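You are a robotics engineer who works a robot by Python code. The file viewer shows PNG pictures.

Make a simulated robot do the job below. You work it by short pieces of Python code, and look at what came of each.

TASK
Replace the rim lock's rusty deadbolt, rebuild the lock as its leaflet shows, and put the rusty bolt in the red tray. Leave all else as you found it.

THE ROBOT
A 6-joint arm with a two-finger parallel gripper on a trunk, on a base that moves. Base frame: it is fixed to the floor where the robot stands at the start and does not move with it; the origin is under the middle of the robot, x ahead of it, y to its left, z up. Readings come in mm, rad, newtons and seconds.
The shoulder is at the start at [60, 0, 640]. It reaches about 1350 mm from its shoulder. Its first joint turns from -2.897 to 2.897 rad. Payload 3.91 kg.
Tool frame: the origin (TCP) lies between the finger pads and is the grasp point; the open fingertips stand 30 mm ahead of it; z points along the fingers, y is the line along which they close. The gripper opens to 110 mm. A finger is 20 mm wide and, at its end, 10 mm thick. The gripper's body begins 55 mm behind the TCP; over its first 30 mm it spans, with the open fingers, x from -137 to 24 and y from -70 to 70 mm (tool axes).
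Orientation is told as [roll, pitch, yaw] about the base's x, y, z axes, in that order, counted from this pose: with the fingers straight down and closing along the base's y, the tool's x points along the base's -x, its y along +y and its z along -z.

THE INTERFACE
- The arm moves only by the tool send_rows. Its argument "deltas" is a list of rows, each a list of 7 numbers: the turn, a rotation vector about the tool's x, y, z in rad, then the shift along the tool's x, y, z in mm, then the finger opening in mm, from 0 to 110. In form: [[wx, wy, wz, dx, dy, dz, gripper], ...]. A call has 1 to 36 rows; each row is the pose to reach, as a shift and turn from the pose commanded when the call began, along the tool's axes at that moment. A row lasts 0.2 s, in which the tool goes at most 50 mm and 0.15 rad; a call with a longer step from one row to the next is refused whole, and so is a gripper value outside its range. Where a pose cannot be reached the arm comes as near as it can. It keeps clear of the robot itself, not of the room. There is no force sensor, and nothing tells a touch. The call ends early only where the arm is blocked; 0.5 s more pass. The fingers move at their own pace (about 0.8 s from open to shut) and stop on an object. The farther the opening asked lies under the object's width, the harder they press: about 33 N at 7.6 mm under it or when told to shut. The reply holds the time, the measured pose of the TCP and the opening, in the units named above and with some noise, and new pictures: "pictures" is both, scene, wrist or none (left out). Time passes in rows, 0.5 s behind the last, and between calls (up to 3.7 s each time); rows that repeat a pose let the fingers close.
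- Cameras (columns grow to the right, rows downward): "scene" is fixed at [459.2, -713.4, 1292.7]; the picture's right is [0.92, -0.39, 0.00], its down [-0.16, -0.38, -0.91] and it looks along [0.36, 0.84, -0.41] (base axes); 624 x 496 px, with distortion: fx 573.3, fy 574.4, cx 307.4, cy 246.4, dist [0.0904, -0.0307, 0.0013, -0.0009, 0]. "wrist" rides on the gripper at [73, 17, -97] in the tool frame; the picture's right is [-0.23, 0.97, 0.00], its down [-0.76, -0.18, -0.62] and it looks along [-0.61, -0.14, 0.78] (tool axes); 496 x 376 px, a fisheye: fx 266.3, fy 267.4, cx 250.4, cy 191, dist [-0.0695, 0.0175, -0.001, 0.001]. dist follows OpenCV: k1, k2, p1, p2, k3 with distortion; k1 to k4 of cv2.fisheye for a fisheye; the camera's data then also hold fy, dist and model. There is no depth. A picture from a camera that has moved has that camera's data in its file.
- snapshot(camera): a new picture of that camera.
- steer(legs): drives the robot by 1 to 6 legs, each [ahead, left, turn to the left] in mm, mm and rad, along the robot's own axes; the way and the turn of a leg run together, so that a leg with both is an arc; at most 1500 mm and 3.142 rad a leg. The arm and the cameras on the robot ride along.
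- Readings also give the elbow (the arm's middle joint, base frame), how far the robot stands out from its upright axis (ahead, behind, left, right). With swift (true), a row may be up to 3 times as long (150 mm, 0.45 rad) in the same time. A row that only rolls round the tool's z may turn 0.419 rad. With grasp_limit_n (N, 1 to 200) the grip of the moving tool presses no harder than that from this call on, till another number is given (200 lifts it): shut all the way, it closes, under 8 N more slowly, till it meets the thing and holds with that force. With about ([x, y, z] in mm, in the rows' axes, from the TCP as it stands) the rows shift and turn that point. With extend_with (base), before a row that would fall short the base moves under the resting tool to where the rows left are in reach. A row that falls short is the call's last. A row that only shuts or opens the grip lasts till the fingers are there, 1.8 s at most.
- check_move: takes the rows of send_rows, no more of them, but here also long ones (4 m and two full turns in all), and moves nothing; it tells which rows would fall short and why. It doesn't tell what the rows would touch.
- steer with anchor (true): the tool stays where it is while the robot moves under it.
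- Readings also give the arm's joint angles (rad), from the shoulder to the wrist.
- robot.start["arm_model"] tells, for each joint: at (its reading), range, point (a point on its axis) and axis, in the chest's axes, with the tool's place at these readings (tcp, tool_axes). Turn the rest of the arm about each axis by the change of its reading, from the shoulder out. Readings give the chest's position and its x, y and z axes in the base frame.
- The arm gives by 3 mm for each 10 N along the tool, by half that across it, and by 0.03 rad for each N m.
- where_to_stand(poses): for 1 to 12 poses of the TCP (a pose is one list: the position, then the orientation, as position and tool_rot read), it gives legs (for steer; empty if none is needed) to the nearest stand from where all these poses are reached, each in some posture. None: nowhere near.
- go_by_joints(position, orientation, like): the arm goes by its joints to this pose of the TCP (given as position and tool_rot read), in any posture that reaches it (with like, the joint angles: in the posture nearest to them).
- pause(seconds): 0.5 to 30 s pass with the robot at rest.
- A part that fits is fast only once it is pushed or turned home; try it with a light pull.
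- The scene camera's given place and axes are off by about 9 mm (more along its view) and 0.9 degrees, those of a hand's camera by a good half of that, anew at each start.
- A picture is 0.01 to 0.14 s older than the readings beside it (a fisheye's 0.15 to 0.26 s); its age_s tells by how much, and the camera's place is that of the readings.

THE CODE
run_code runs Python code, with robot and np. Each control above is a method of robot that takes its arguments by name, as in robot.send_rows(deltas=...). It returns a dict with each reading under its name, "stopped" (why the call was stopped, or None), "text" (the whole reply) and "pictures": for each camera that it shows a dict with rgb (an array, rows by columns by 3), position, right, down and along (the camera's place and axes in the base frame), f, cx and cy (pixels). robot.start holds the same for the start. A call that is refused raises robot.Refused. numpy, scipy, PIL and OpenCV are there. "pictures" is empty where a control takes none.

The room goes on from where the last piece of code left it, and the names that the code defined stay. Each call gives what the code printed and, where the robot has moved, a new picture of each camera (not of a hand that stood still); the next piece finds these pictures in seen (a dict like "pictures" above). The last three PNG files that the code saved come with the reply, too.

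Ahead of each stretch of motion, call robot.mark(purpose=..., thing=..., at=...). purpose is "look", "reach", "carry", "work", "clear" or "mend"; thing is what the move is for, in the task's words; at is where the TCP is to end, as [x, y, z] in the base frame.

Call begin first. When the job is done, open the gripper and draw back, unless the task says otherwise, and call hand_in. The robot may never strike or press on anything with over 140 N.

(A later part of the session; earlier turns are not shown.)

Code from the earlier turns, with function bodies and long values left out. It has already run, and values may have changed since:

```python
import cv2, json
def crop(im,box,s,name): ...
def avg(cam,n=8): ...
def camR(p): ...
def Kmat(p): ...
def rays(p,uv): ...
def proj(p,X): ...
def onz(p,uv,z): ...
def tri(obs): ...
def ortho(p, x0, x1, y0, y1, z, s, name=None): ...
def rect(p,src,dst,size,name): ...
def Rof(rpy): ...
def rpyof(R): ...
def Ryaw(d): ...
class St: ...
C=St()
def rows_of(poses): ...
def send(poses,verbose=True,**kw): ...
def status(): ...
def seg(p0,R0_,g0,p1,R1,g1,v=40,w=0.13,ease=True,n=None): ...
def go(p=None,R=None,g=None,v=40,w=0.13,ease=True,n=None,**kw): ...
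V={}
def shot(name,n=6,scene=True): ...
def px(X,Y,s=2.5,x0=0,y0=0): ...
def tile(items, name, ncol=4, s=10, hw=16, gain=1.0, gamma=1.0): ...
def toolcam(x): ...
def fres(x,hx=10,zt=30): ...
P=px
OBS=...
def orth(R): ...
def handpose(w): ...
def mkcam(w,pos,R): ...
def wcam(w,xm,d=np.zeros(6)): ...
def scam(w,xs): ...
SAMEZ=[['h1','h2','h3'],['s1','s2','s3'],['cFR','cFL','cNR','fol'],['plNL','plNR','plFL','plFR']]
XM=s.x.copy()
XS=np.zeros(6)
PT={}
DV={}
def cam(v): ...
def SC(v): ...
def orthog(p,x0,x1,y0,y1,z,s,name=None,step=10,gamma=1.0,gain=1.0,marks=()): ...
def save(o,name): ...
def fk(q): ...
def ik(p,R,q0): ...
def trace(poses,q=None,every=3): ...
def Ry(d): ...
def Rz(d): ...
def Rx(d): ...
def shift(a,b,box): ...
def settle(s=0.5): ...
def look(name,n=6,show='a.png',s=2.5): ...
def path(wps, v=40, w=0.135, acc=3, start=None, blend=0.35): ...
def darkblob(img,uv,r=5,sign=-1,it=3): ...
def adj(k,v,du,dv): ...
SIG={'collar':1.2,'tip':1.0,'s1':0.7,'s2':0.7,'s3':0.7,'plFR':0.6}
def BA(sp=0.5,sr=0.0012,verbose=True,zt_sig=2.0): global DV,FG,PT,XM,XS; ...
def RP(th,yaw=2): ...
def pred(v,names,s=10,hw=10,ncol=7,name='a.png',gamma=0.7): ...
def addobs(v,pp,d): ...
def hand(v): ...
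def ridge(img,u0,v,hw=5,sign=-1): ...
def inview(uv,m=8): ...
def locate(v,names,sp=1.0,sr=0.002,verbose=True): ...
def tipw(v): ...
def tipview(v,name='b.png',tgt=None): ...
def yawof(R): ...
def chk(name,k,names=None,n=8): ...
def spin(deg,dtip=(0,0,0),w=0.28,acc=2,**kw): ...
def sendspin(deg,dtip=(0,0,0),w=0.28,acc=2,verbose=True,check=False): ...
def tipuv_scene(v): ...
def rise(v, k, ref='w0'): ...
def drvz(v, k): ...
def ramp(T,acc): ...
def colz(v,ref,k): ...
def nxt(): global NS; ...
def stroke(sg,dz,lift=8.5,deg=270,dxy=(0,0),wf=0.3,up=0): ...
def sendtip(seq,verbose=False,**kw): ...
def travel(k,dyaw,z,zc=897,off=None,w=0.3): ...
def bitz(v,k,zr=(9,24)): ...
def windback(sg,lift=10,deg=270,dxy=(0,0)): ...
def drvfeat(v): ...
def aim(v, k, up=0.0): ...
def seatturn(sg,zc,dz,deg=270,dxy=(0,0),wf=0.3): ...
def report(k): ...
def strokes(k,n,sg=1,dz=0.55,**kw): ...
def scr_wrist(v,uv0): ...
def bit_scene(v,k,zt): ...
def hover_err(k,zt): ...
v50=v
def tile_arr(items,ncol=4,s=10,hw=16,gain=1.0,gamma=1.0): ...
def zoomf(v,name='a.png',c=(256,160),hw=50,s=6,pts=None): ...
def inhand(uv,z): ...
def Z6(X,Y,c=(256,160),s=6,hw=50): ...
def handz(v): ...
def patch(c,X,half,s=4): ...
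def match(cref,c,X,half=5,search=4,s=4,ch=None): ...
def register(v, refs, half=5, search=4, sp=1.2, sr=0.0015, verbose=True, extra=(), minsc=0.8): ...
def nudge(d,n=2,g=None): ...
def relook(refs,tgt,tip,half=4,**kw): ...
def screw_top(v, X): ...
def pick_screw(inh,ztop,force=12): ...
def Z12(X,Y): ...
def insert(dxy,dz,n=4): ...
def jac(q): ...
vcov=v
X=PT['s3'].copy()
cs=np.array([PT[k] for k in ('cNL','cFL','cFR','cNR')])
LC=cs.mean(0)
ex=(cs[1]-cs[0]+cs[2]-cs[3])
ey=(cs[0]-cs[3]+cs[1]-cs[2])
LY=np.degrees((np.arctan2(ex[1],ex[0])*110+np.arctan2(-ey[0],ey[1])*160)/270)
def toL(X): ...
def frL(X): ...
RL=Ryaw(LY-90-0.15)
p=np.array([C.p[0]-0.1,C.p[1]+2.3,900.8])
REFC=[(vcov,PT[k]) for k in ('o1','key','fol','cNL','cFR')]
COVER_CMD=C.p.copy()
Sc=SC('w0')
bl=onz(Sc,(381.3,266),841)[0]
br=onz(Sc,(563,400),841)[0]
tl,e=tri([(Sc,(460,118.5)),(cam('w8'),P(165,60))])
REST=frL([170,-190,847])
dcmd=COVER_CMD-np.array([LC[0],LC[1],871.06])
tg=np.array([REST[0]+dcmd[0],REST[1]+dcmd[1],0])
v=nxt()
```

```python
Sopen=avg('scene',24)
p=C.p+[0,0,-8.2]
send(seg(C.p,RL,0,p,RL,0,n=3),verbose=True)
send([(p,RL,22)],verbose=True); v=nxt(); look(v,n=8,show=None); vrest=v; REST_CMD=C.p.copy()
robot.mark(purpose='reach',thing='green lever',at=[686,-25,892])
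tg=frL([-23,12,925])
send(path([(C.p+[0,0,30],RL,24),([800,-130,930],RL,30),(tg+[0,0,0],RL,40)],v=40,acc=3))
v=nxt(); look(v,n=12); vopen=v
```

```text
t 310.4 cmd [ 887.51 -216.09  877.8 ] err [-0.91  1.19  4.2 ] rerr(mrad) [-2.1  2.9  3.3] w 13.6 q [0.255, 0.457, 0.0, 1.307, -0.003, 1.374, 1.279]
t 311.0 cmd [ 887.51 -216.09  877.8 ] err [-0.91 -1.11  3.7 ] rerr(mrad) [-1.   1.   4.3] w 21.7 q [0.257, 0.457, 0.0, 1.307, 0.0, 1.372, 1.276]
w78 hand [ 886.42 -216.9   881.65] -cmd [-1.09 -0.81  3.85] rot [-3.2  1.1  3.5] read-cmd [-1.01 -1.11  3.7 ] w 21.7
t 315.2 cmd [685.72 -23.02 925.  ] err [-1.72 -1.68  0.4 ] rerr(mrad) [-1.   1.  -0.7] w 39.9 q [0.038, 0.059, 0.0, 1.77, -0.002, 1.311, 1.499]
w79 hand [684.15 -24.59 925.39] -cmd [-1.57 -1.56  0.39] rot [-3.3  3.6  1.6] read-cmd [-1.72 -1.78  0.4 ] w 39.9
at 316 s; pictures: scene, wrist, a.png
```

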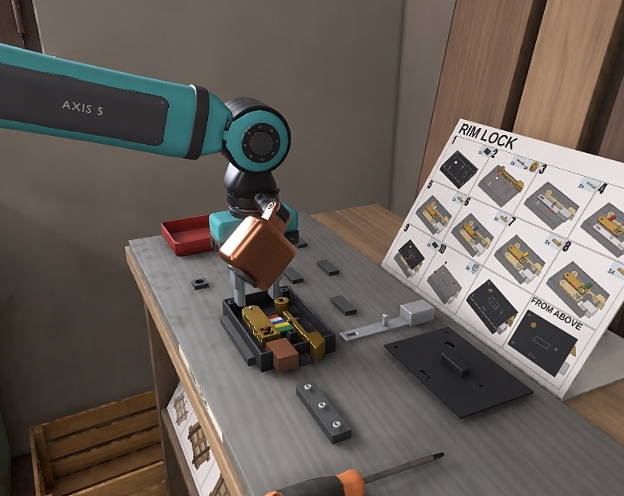

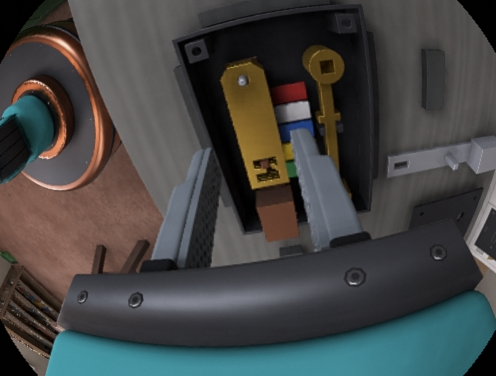

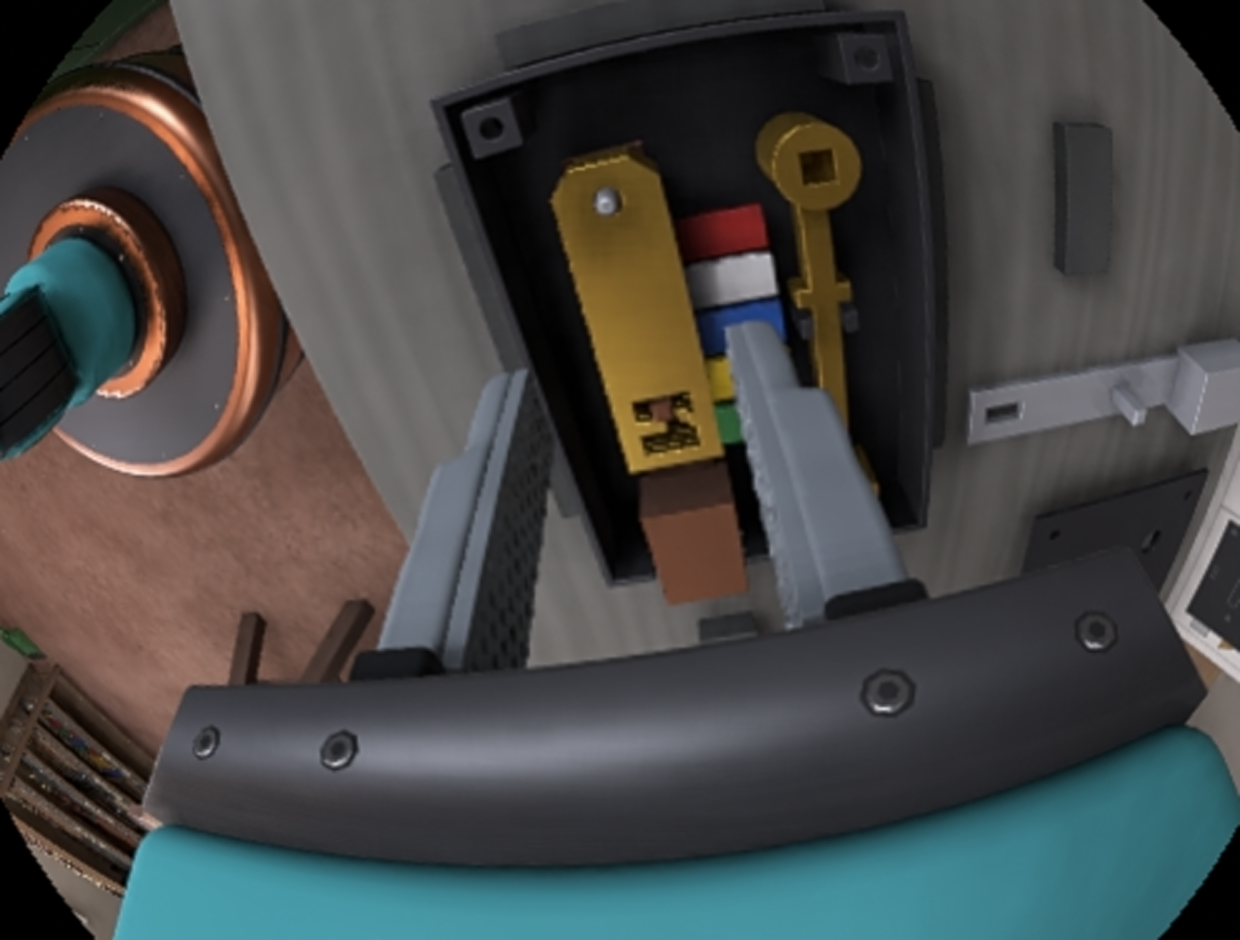

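```python
def zoom(img,box,s,name,gamma=0.7,grid=10):
    x0,y0,x1,y1=box; U,Vv=np.meshgrid(x0+(np.arange((x1-x0)*s)+.5)/s-.5,y0+(np.arange((y1-y0)*s)+.5)/s-.5)
    c=cv2.remap(np.float32(img),U.astype(np.float32),Vv.astype(np.float32),cv2.INTER_CUBIC); c=np.ascontiguousarray((255*np.clip(c/255,0,1)**gamma).astype(np.uint8))
    if name: save(c,name)
    return c
zoom(V[vopen]['f32'],(165,0,385,130),6,'a.png',0.6); zoom(V[vopen]['f32'],(215,120,355,250),9,'b.png',0.6); zoom(Sopen['f32'],(215,280,345,378),11,'c.png',0.7)
```

```text
at 316 s; pictures: a.png, b.png, c.png
```

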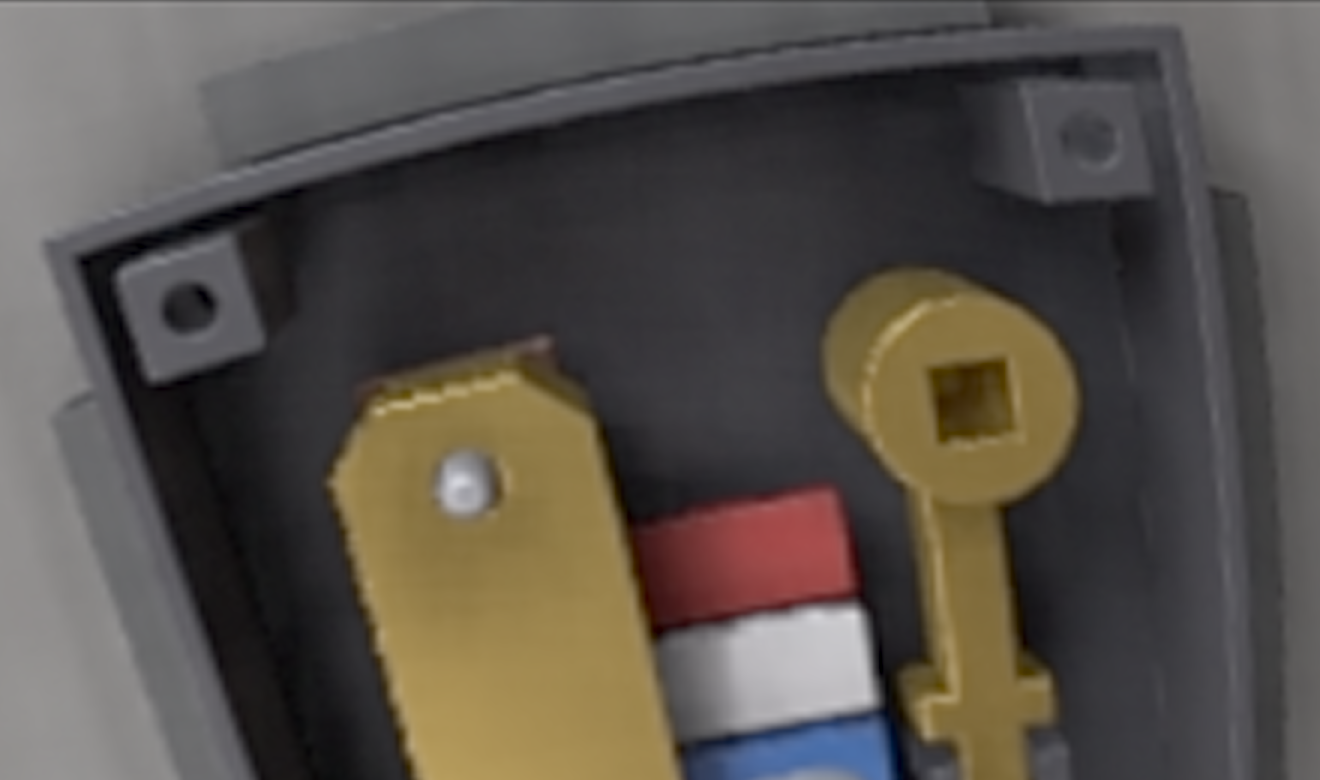

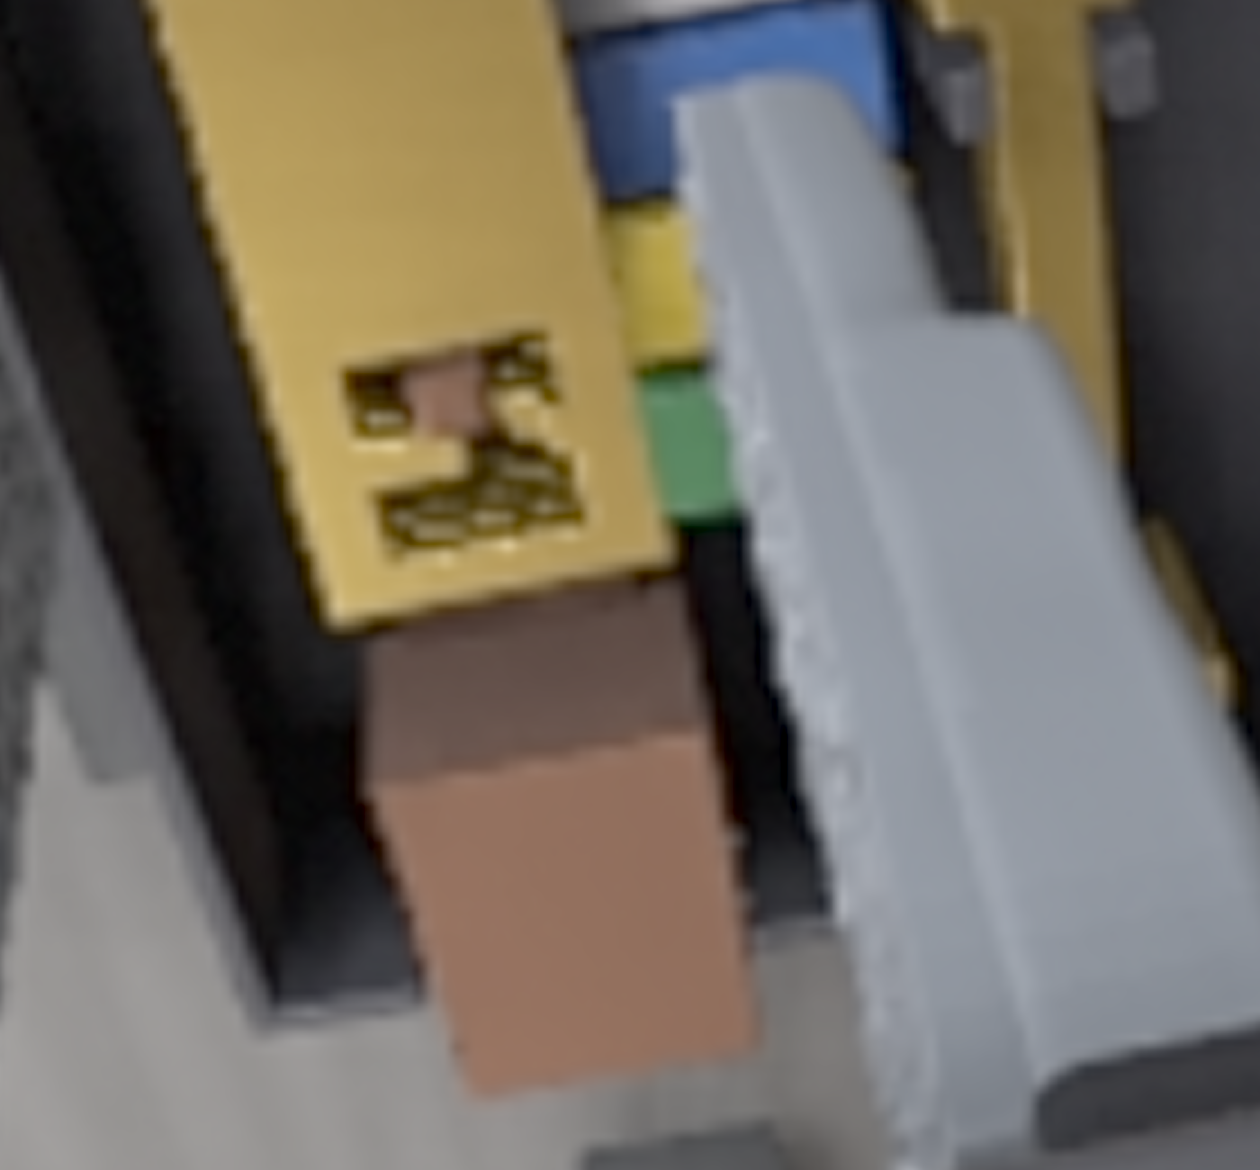

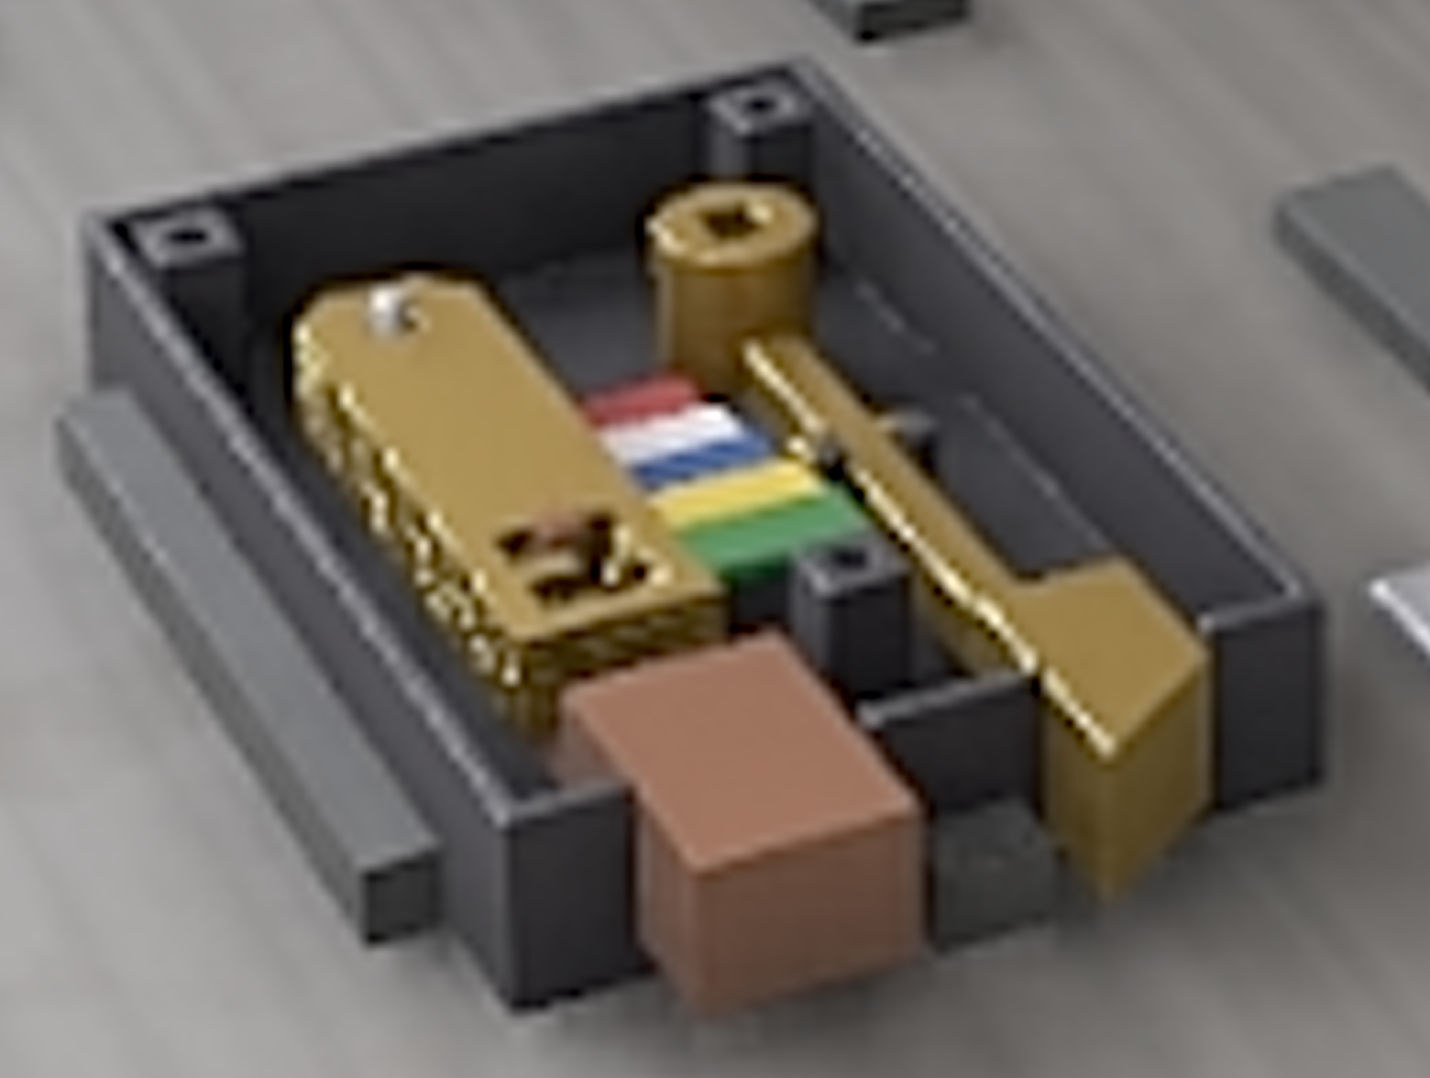

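```python
A_=lambda X,Y:px(X,Y,6,165,0); B_=lambda X,Y:px(X,Y,9,215,120); C_=lambda X,Y:px(X,Y,11,215,280)
NEW={'p1':(A_(189,306),C_(188,237)),'p2':(A_(1089,141),C_(761,104)),'kNL':(A_(42,243),C_(84,216)),'kFL':(A_(1182,29),C_(802,58)),'kNR':(B_(258,1036),C_(506,826)),'kFR':(P(926,528),C_(1325,602)),
'folT':(A_(972,401),C_(730,220)),'pin':(A_(466,492),C_(392,298)),'levNR':(B_(333,631),C_(519,646)),'levFR':(B_(675,560),C_(722,597)),'levN':(A_(333,484),C_(294,328)),'levF':(A_(592,420),C_(481,283)),
'redT':(A_(837,489),C_(686,375)),'whiteT':(A_(865,604),C_(723,404)),'blueT':(A_(885,716),C_(752,434)),'stump':(B_(449,404),C_(563,522)),
'hdA':(B_(370,788),C_(563,690)),'hdB':(B_(704,732),C_(777,632)),'hdC':(B_(760,1046),C_(923,809)),'hdD':(B_(472,1101),C_(695,872))}
for k,(a,b) in NEW.items(): OBS[k]={vopen:a,'S':b}; SIG[k]=0.6
for k in ('p1','p2','folT'): SIG[k]=0.35
for k in ('stump','levN','levF','redT','whiteT','blueT'): SIG[k]=1.0
SAMEZ+= [['p1','p2'],['kNL','kFL','kNR','kFR'],['hdA','hdB','hdC','hdD'],['levNR','levFR','levN','levF']]
BA(verbose=False)
print(XM,XS,FG,DV[vopen]); 
for k in list(NEW)+['o1','o2','o3','cNL','cFL','cFR','cNR','fol']: print(k,toL(PT[k]),[ (proj(cam(a) if a!='S' else SC('w0'),PT[k])[0]-OBS[k][a]).round(1).tolist() for a in OBS[k]][:2])
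print('hand',toL(hand(vopen)[0]))
```

```text
[-4.17 -2.07  5.69  0.    0.    0.01] [ 3.21  4.75  7.5   0.   -0.   -0.01] [ 9.5  27.51] [ 0.33 -0.04  0.16 -0.   -0.    0.  ]
p1 [-43.64  67.72 868.42] [[-0.0, 0.0], [0.0, -0.1]]
p2 [ 41.95  67.65 868.46] [[0.0, -0.0], [-0.1, 0.2]]
kNL [-55.23  78.76 868.07] [[0.1, -0.1], [-0.2, 0.4]]
kFL [ 53.9   78.95 868.05] [[-0.1, -0.0], [0.2, -0.0]]
kNR [-54.79 -79.8  868.02] [[-0.2, 0.1], [0.2, -0.2]]
kFR [ 54.15 -79.68 868.03] [[-0.0, 0.0], [-0.0, -0.1]]
folT [ 26.16  41.92 866.86] [[-0.0, -0.0], [0.0, -0.0]]
pin [-23.74  41.93 867.07] [[0.0, 0.0], [-0.0, 0.0]]
levNR [-37.61 -38.76 863.1 ] [[0.1, -0.0], [-0.2, 0.2]]
levFR [ -9.34 -38.21 863.04] [[-0.2, 0.1], [0.3, -0.5]]
levN [-36.54  45.21 863.1 ] [[-0.0, -0.1], [0.1, 0.5]]
levF [-10.35  45.5  863.1 ] [[0.2, -0.1], [-0.5, 0.6]]
redT [ 13.5   30.21 851.47] [[0.2, 0.0], [-0.4, 0.1]]
whiteT [ 13.99  17.29 853.9 ] [[0.1, 0.0], [-0.1, 0.0]]
blueT [ 13.75   4.72 856.47] [[-0.2, -0.0], [0.4, -0.1]]
stump [-23.58 -17.9  865.5 ] [[0.2, 0.0], [-0.4, 0.1]]
hdA [-37.92 -53.77 866.02] [[0.2, 0.0], [-0.3, -0.0]]
hdB [ -9.32 -54.13 866.04] [[0.1, -0.1], [-0.1, 0.2]]
hdC [ -8.96 -95.29 866.  ] [[0.3, 0.2], [-0.4, -0.1]]
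hdD [-37.6  -95.73 866.04] [[-0.1, -0.1], [0.2, 0.1]]
o1 [-43.46  67.75 871.01] [[-0.2, -0.0], [0.6, 0.0]]
o2 [ 42.43  68.14 871.06] [[-0.0, 0.0], [0.0, -0.0]]
o3 [  4.65 -45.27 871.24] [[-0.1, -0.2], [0.2, 0.5]]
cNL [-55.07  79.56 870.94] [[0.0, -0.6], [-0.0, 0.0]]
cFL [ 54.92  79.85 871.01] [[-0.1, 0.4], [-0.4, 0.2]]
cFR [ 54.59 -79.86 871.  ] [[0.1, 0.1], [-0.1, 0.5]]
cNR [-54.71 -79.56 871.09] [[-0.4, -0.2], [-0.0, 0.0]]
fol [ 26.57  42.12 870.98] [[-0.0, 0.1], [0.1, -0.1]]
hand [-24.3   10.44 925.55]
at 316 s; pictures: none, as the robot has not moved
```

```python
tc=toolcam(XM)
def fingerpt(obs,sg):
    o=[]
    for k,uv in obs.items():
        c=dict(tc); c['position']=tc['position']-np.array([0,sg*V[k]['gw']/2,0]); o.append((c,P(*uv)))
    return tri(o)
print('step outer R',fingerpt({'w1':(990,362),'w2':(940,370),'w3':(893,378),v50:(778,398)},1))
print('step inner R',fingerpt({'w1':(950,358),'w2':(893,367),'w3':(840,377),v50:(748,397)},1))
print('step outer L',fingerpt({'w1':(312,494),'w2':(347,487),'w3':(390,477),v50:(480,456)},-1))
# side view from the scene camera, on the plane x=0 of the tool (w8: tool horizontal) and w59
def toolplane(v,axis,val,r1,r2,s=10):
    hp,hR=hand(v); a=np.arange(*r1,1/s); b=np.arange(*r2,1/s); Aa,Bb=np.meshgrid(a,b)
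    T=np.c_[np.full(Aa.size,val),Aa.ravel(),Bb.ravel()]; c=SC(v); uv=proj(c,hp+T@hR.T).reshape(Aa.shape+(2,)).astype(np.float32)
    o=np.ascontiguousarray((255*np.clip(cv2.remap(np.float32(c['f32']),uv[...,0],uv[...,1],cv2.INTER_CUBIC)/255,0,1)**0.7).astype(np.uint8))
    for y in np.arange(-60,61,5):
        for z in np.arange(-40,41,5): cv2.circle(o,(int((y-r1[0])*s),int((z-r2[0])*s)),2 if (y%10==0 and z%10==0) else 1,(0,255,0) if y and z else (255,0,0),-1)
    return o
save(np.hstack([toolplane('w59',0,-10,(-35,35),(-25,40)),toolplane('w66',0,-10,(-35,35),(-25,40))]),'a.png')
def orthoL(c,x0,x1,y0,y1,z,s,step=10,gamma=0.7,marks=()):
    xs=x0+(np.arange(int((x1-x0)*s))+.5)/s; ys=y1-(np.arange(int((y1-y0)*s))+.5)/s
    XX,YY=np.meshgrid(xs,ys); uv=proj(c,frL(np.c_[XX.ravel(),YY.ravel(),np.full(XX.size,z)])).reshape(XX.shape+(2,)).astype(np.float32)
    o=np.ascontiguousarray((255*np.clip(cv2.remap(np.float32(c['f32']),uv[...,0],uv[...,1],cv2.INTER_CUBIC)/255,0,1)**gamma).astype(np.uint8))
    for x in np.arange(np.ceil(x0/step)*step,x1,step):
        cv2.putText(o,'%d'%x,(int((x-x0)*s)-8,12),0,0.4,(0,255,0),1)
        for y in np.arange(np.ceil(y0/step)*step,y1,step): cv2.circle(o,(int((x-x0)*s),int((y1-y)*s)),1,(0,255,0),-1)
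    for y in np.arange(np.ceil(y0/step)*step,y1,step): cv2.putText(o,'%d'%y,(2,int((y1-y)*s)+4),0,0.4,(0,255,0),1)
    for m in marks: cv2.drawMarker(o,(int((m[0]-x0)*s),int((y1-m[1])*s)),(255,0,0),cv2.MARKER_CROSS,10,1)
    return o
save(np.hstack([orthoL(cam('w25'),-100,260,-90,440,847,2,20),orthoL(SC('w0'),-100,260,-90,440,847,2,20)]),'b.png')
save(orthoL(cam(vopen),-60,40,-60,60,863.1,9,10),'c.png')
```

```text
step outer R (array([ 9.84, 14.19, -1.68]), [array([-0.6, -0. ]), array([ 0.9, -0.2]), array([-0.1, -0. ]), array([-0.1,  0.2])])
step inner R (array([6.31, 8.73, 6.74]), [array([-2.8,  0.8]), array([1.8, 0.2]), array([ 3.8, -0.5]), array([-2.9, -0.6])])
step outer L (array([  7.39, -15.71,   2.27]), [array([0.2, 0.1]), array([ 0.5, -0.4]), array([-1.1,  0.1]), array([0.5, 0.3])])
at 316 s; pictures: a.png, b.png, c.png
```

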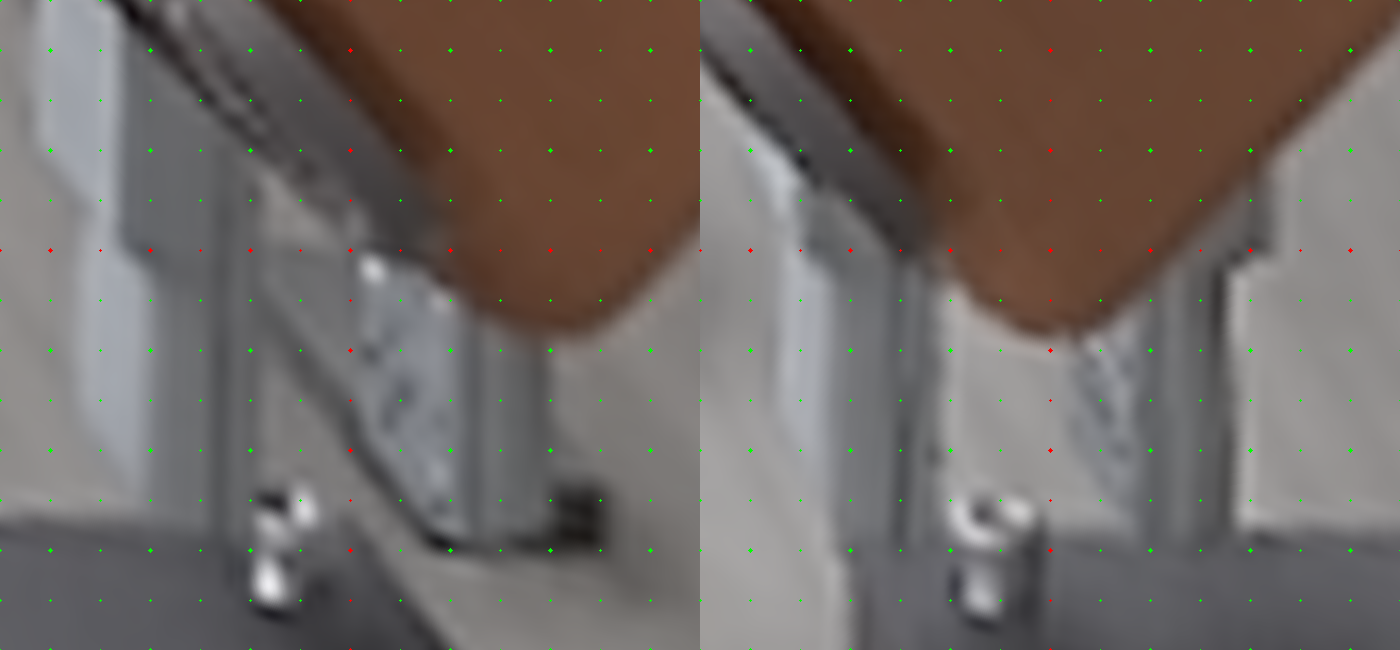

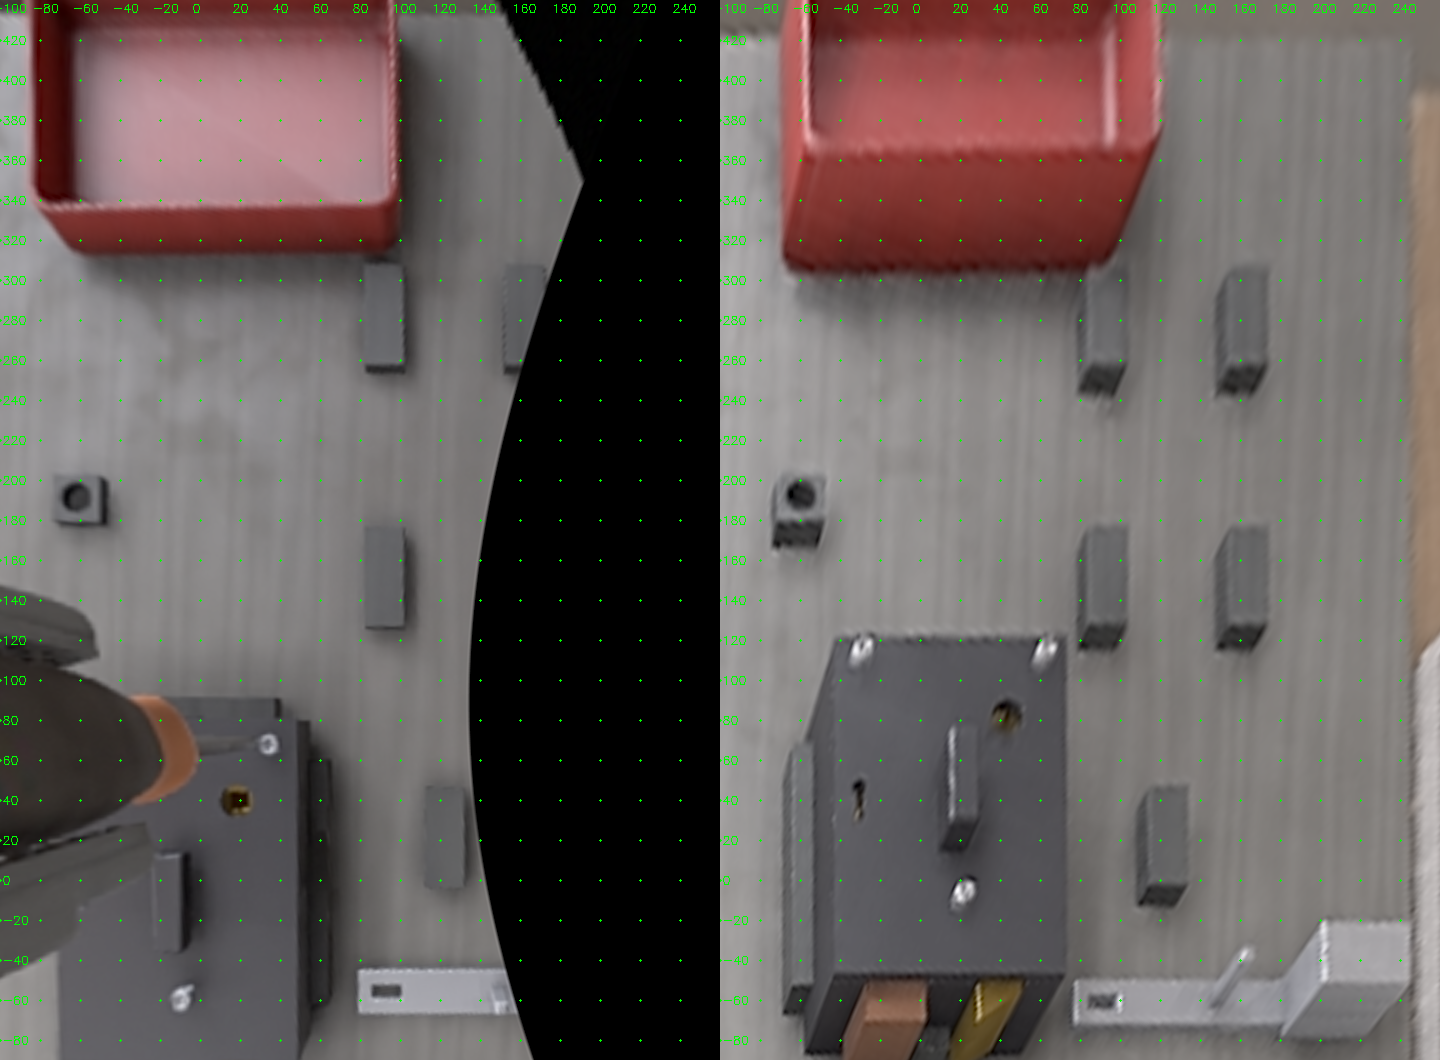

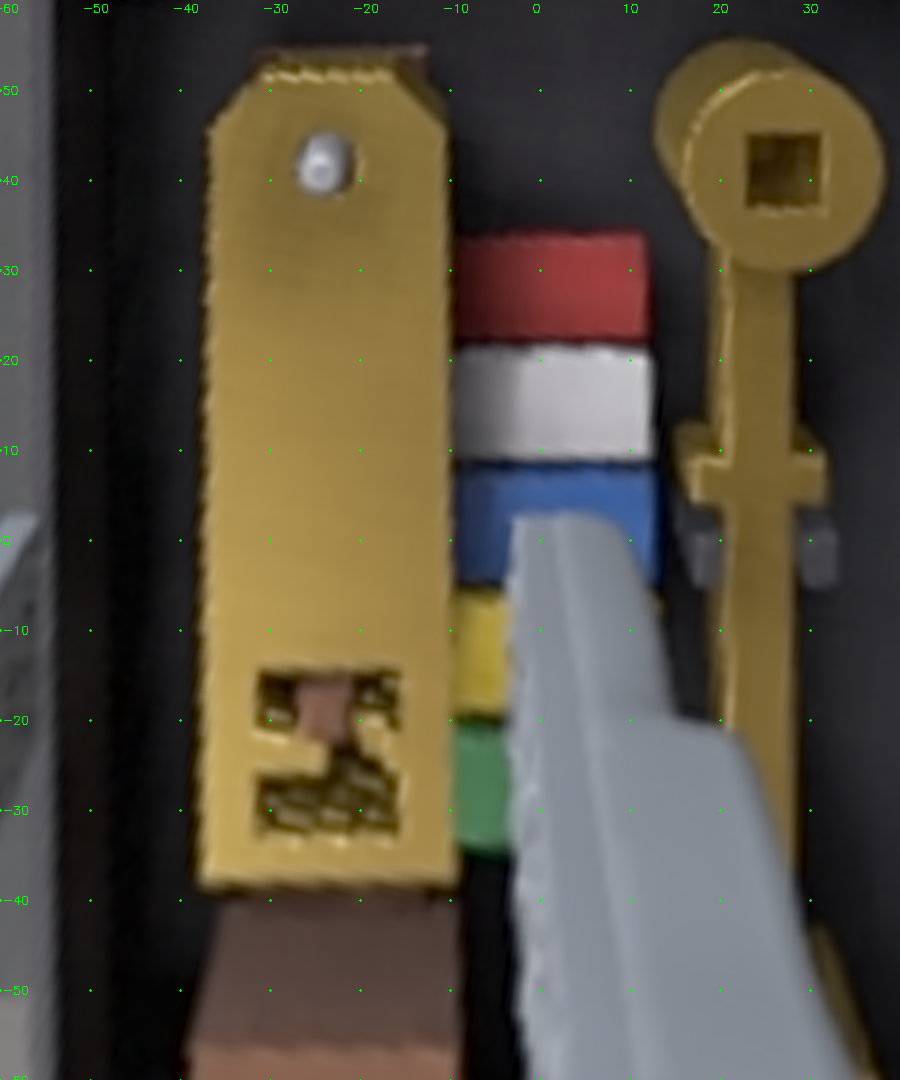

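```python
REFK=[(vopen,PT[k]) for k in ('p1','p2','folT','kNL','kFL','kFR','kNR')]+[(vopen,frL([25,7,861]))]
def toB(dL): return Rz(LY)@np.array(dL,float)
def where(v=None,refs=None,n=8):
    if v is None: v=nxt(); settle(); shot(v,n)
    register(v,refs or REFK,half=6,verbose=False); hp,hR=hand(v); w=V[v]
    print(v,'hand L',toL(hp),'yaw',round(yawof(hR)-LY+90,2),'read z',w['read'][0][2],'hand-cmd',hp-w['cmd'][0],'w',w['gw']); return v,toL(hp)
robot.mark(purpose='reach',thing='green lever',at=frL([-22.7,-6,888]).round().tolist())
h=toL(hand(vopen)[0]); d=toB(np.array([-22.7,-6,897])-h)
send(path([(C.p+d*[1,1,0.7],RL,33),(C.p+d,RL,33)],v=15,acc=2),verbose=False)
v,h=where(); zoomf(v,hw=75,s=4,c=(256,140))
```

```text
w80 hand L [-22.89  -4.47 897.36] yaw -0.04 read z 897.1 hand-cmd [-1.49 -0.08  0.91] w 33.4
Traceback (most recent call last):
  File "code97", line 11, in <module>
    v,h=where(); zoomf(v,hw=75,s=4,c=(256,140))
                 ~~~~~^^^^^^^^^^^^^^^^^^^^^^^^^
  File "code69", line 17, in zoomf
    save(np.hstack([a,b]),name)
         ~~~~~~~~~^^^^^^^
ValueError: all the input array dimensions except for the concatenation axis must match exactly, but along dimension 0, the array at index 0 has size 600 and the array at index 1 has size 592
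at 318 s; pictures: scene, wrist
```

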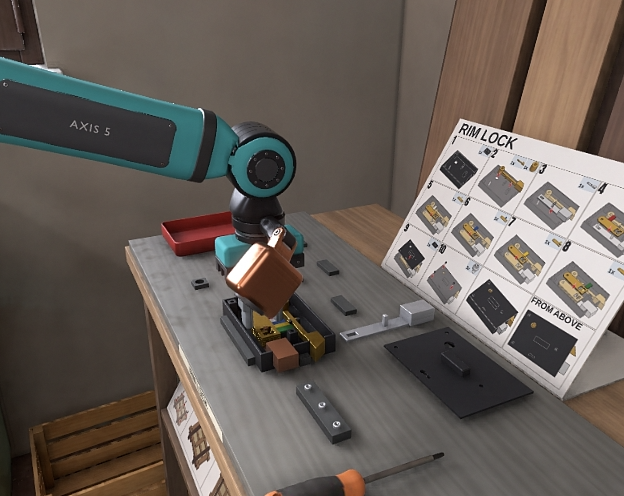

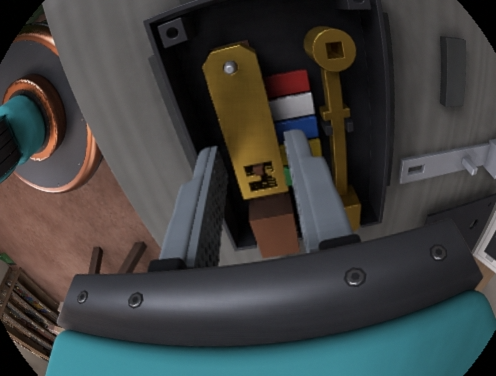

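```python
def zoomf(v,name='a.png',c=(256,160),hw=50,s=6,pts=None):
    hw-=hw%2; w=V[v]; hp,hR=hand(v); S=SC(v); us=proj(S,hp+hR@np.array([0,0,27.7]))[0]
    m=proj(toolcam(XM),[[0,0,27.7],[0,0,24]]) if pts is None else proj(cam(v),pts)
    a=tile_arr([(w['f32'],c,v,m)],s=s,hw=hw,gamma=0.7); b=tile_arr([(S['f32'],tuple(us),'scene')+(() if pts is None else (proj(S,pts),))],s=s*2,hw=hw//2,gamma=0.7)
    save(np.hstack([a,b]),name)
nudge(toB([0.1,-0.8,-9.0]),n=3); v,h=where(); zoomf(v,hw=76,s=4,c=(256,140)); vA=v
```

```text
w81 hand L [-23.85  -5.81 890.07] yaw -0.07 read z 889.3 hand-cmd [-2.53 -0.66  2.62] w 33.4
at 319 s; pictures: scene, wrist, a.png
```

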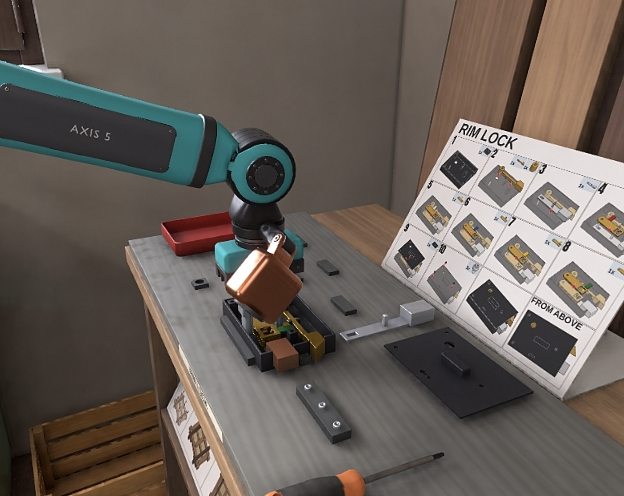

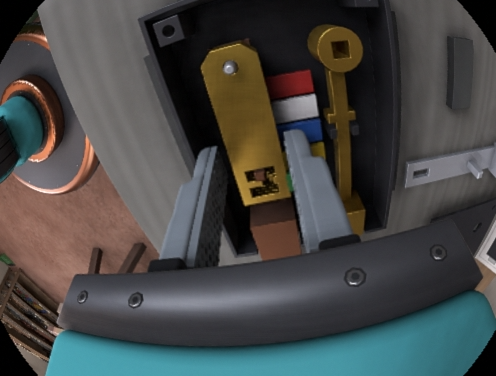

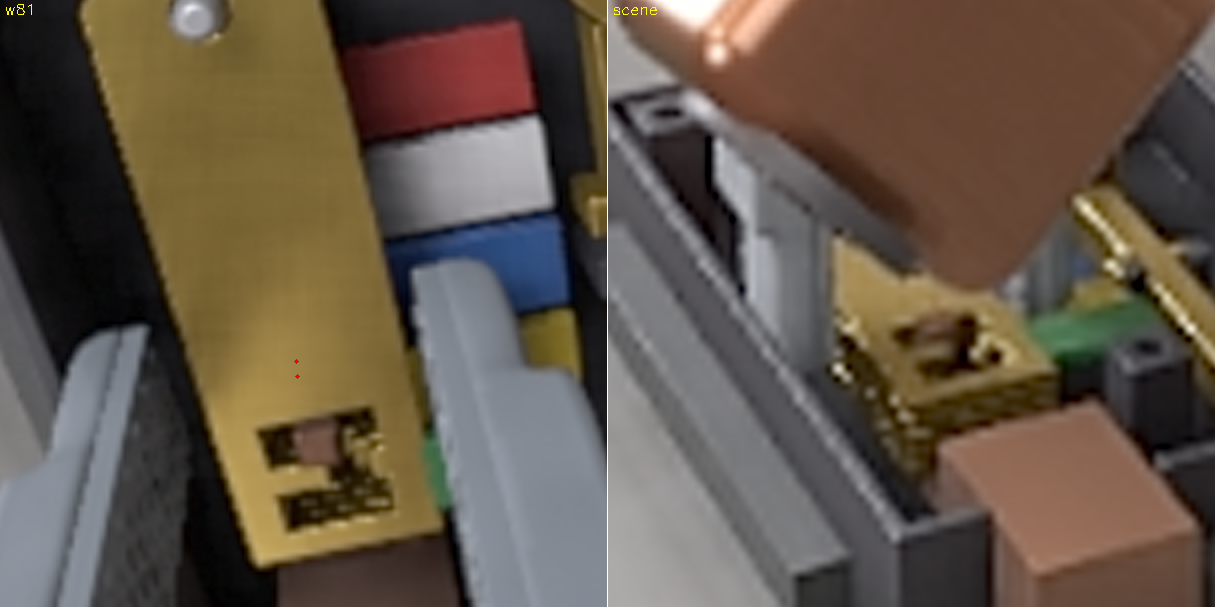

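```python
p=C.p+toB([1.0,0,0.2]); send([(p,RL,31),(p,RL,0)],grasp_limit_n=20,verbose=False)
v,h=where(); vB=v
robot.mark(purpose='carry',thing='green lever',at=frL([163,268,877]).round().tolist())
nudge([0,0,5.5],n=3); v,h=where(); zoomf(v,hw=76,s=4,c=(256,140)); zoomf(vB,'b.png',hw=76,s=4,c=(256,140))
```

```text
w82 hand L [-22.86  -5.42 890.33] yaw -0.1 read z 890.0 hand-cmd [-2.55 -0.28  2.68] w 26.9
w83 hand L [-23.13  -5.82 893.57] yaw -0.11 read z 892.6 hand-cmd [-2.8  -0.68  0.42] w 26.9
at 322 s; pictures: scene, wrist, a.png, b.png
```

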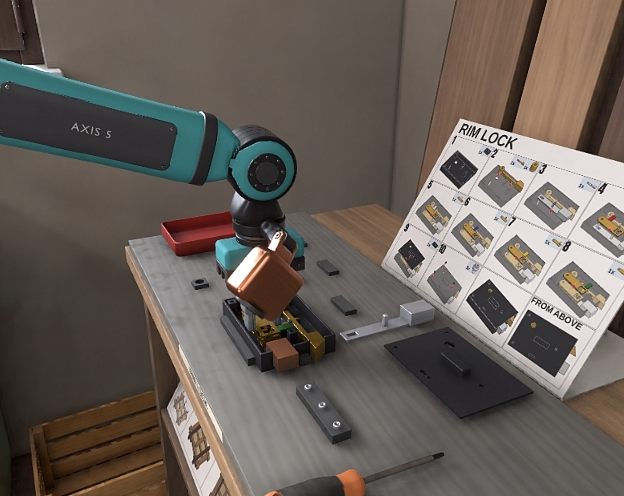

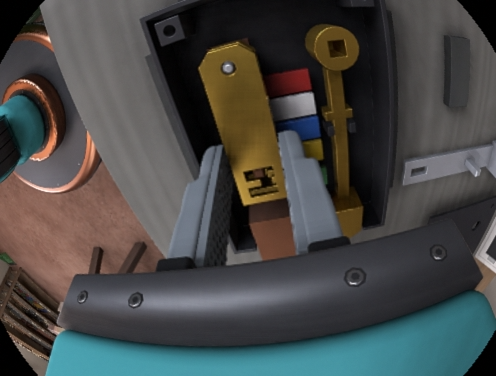

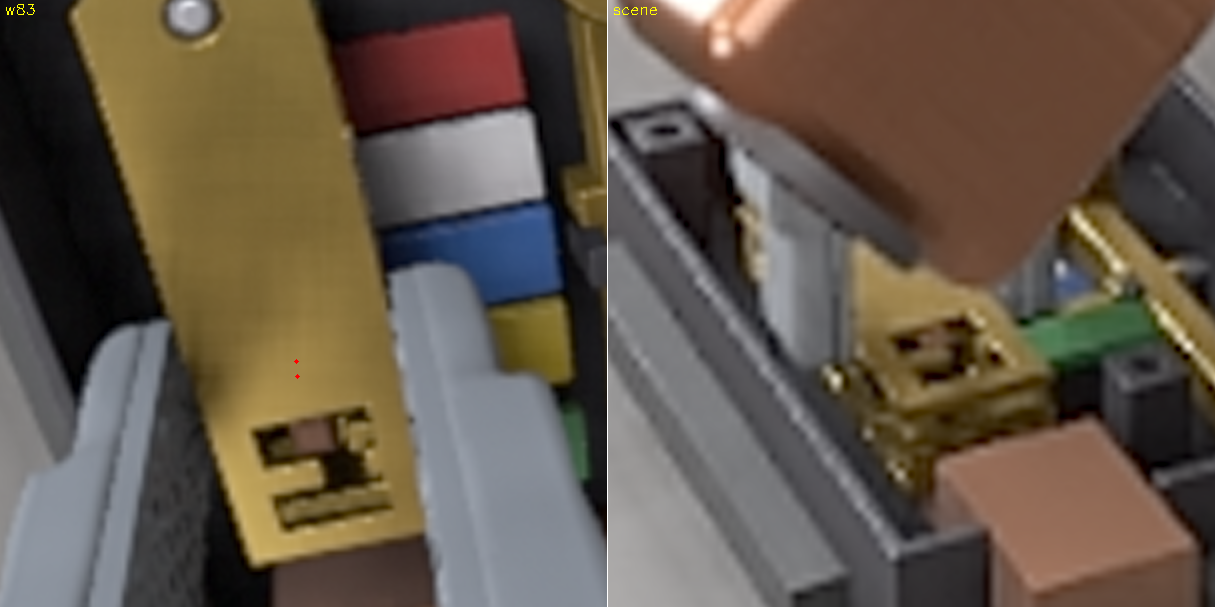

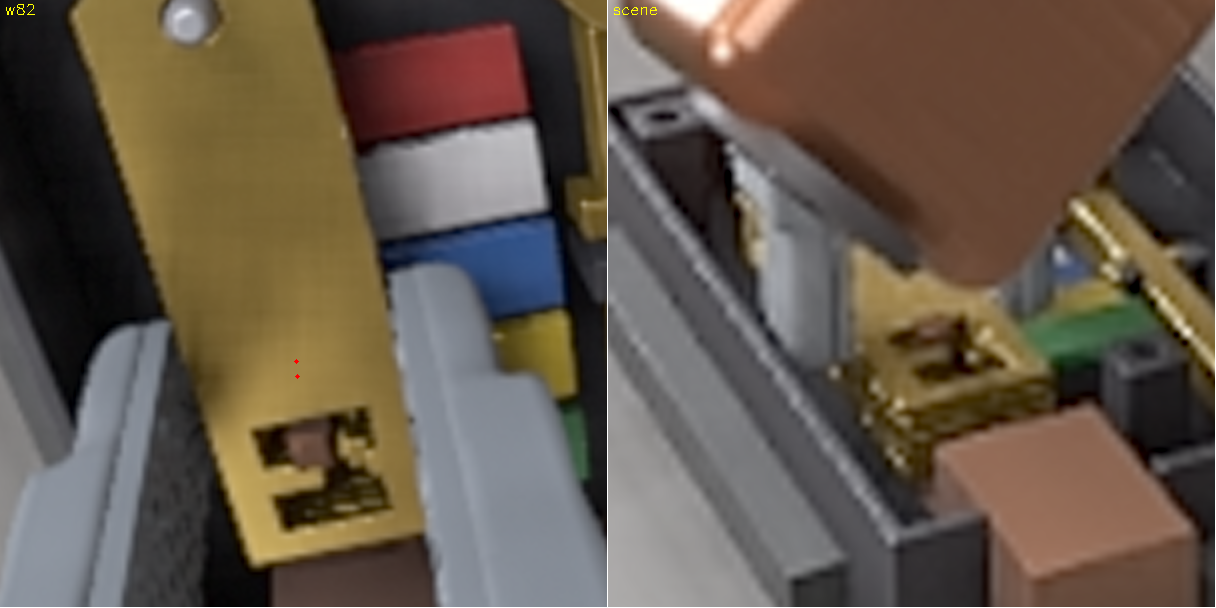

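```python
PAD={1:(122.5,22),2:(92.5,152),3:(162.5,152),4:(92.5,283),5:(162.5,283)}
GRASP={'green':toL(hand(vB)[0])}; GV={'green':vB}
def cmdL(xyz,off=(1.3,0.9,-1.5)): return frL(xyz)+off
tg=cmdL([PAD[5][0]-0.3,PAD[5][1]-12.5,884])
send([(C.p+[0.3,0,3],RL,0),(C.p+[0.5,0,8],RL,0)]+path([(C.p+[0.5,0,24],RL,0),(tg+[-8,-12,30],RL,0),(tg,RL,0)],v=38,acc=2.5,start=(C.p+[0.5,0,8],RL,0)))
v=nxt(); look(v,n=8)
```

```text
t 326.1 cmd [862.24 243.24 882.5 ] err [-1.34 -2.14  1.3 ] rerr(mrad) [ 1.  -1.  -2.7] w 26.9 q [-0.291, 0.422, 0.0, 1.358, 0.0, 1.356, 1.829]
w84 hand [860.12 239.4  884.63] -cmd [-2.13 -3.84  2.13] rot [-1.9 -0.5 -1.5] read-cmd [-1.24 -2.24  1.3 ] w 26.9
at 327 s; pictures: scene, wrist, a.png
```

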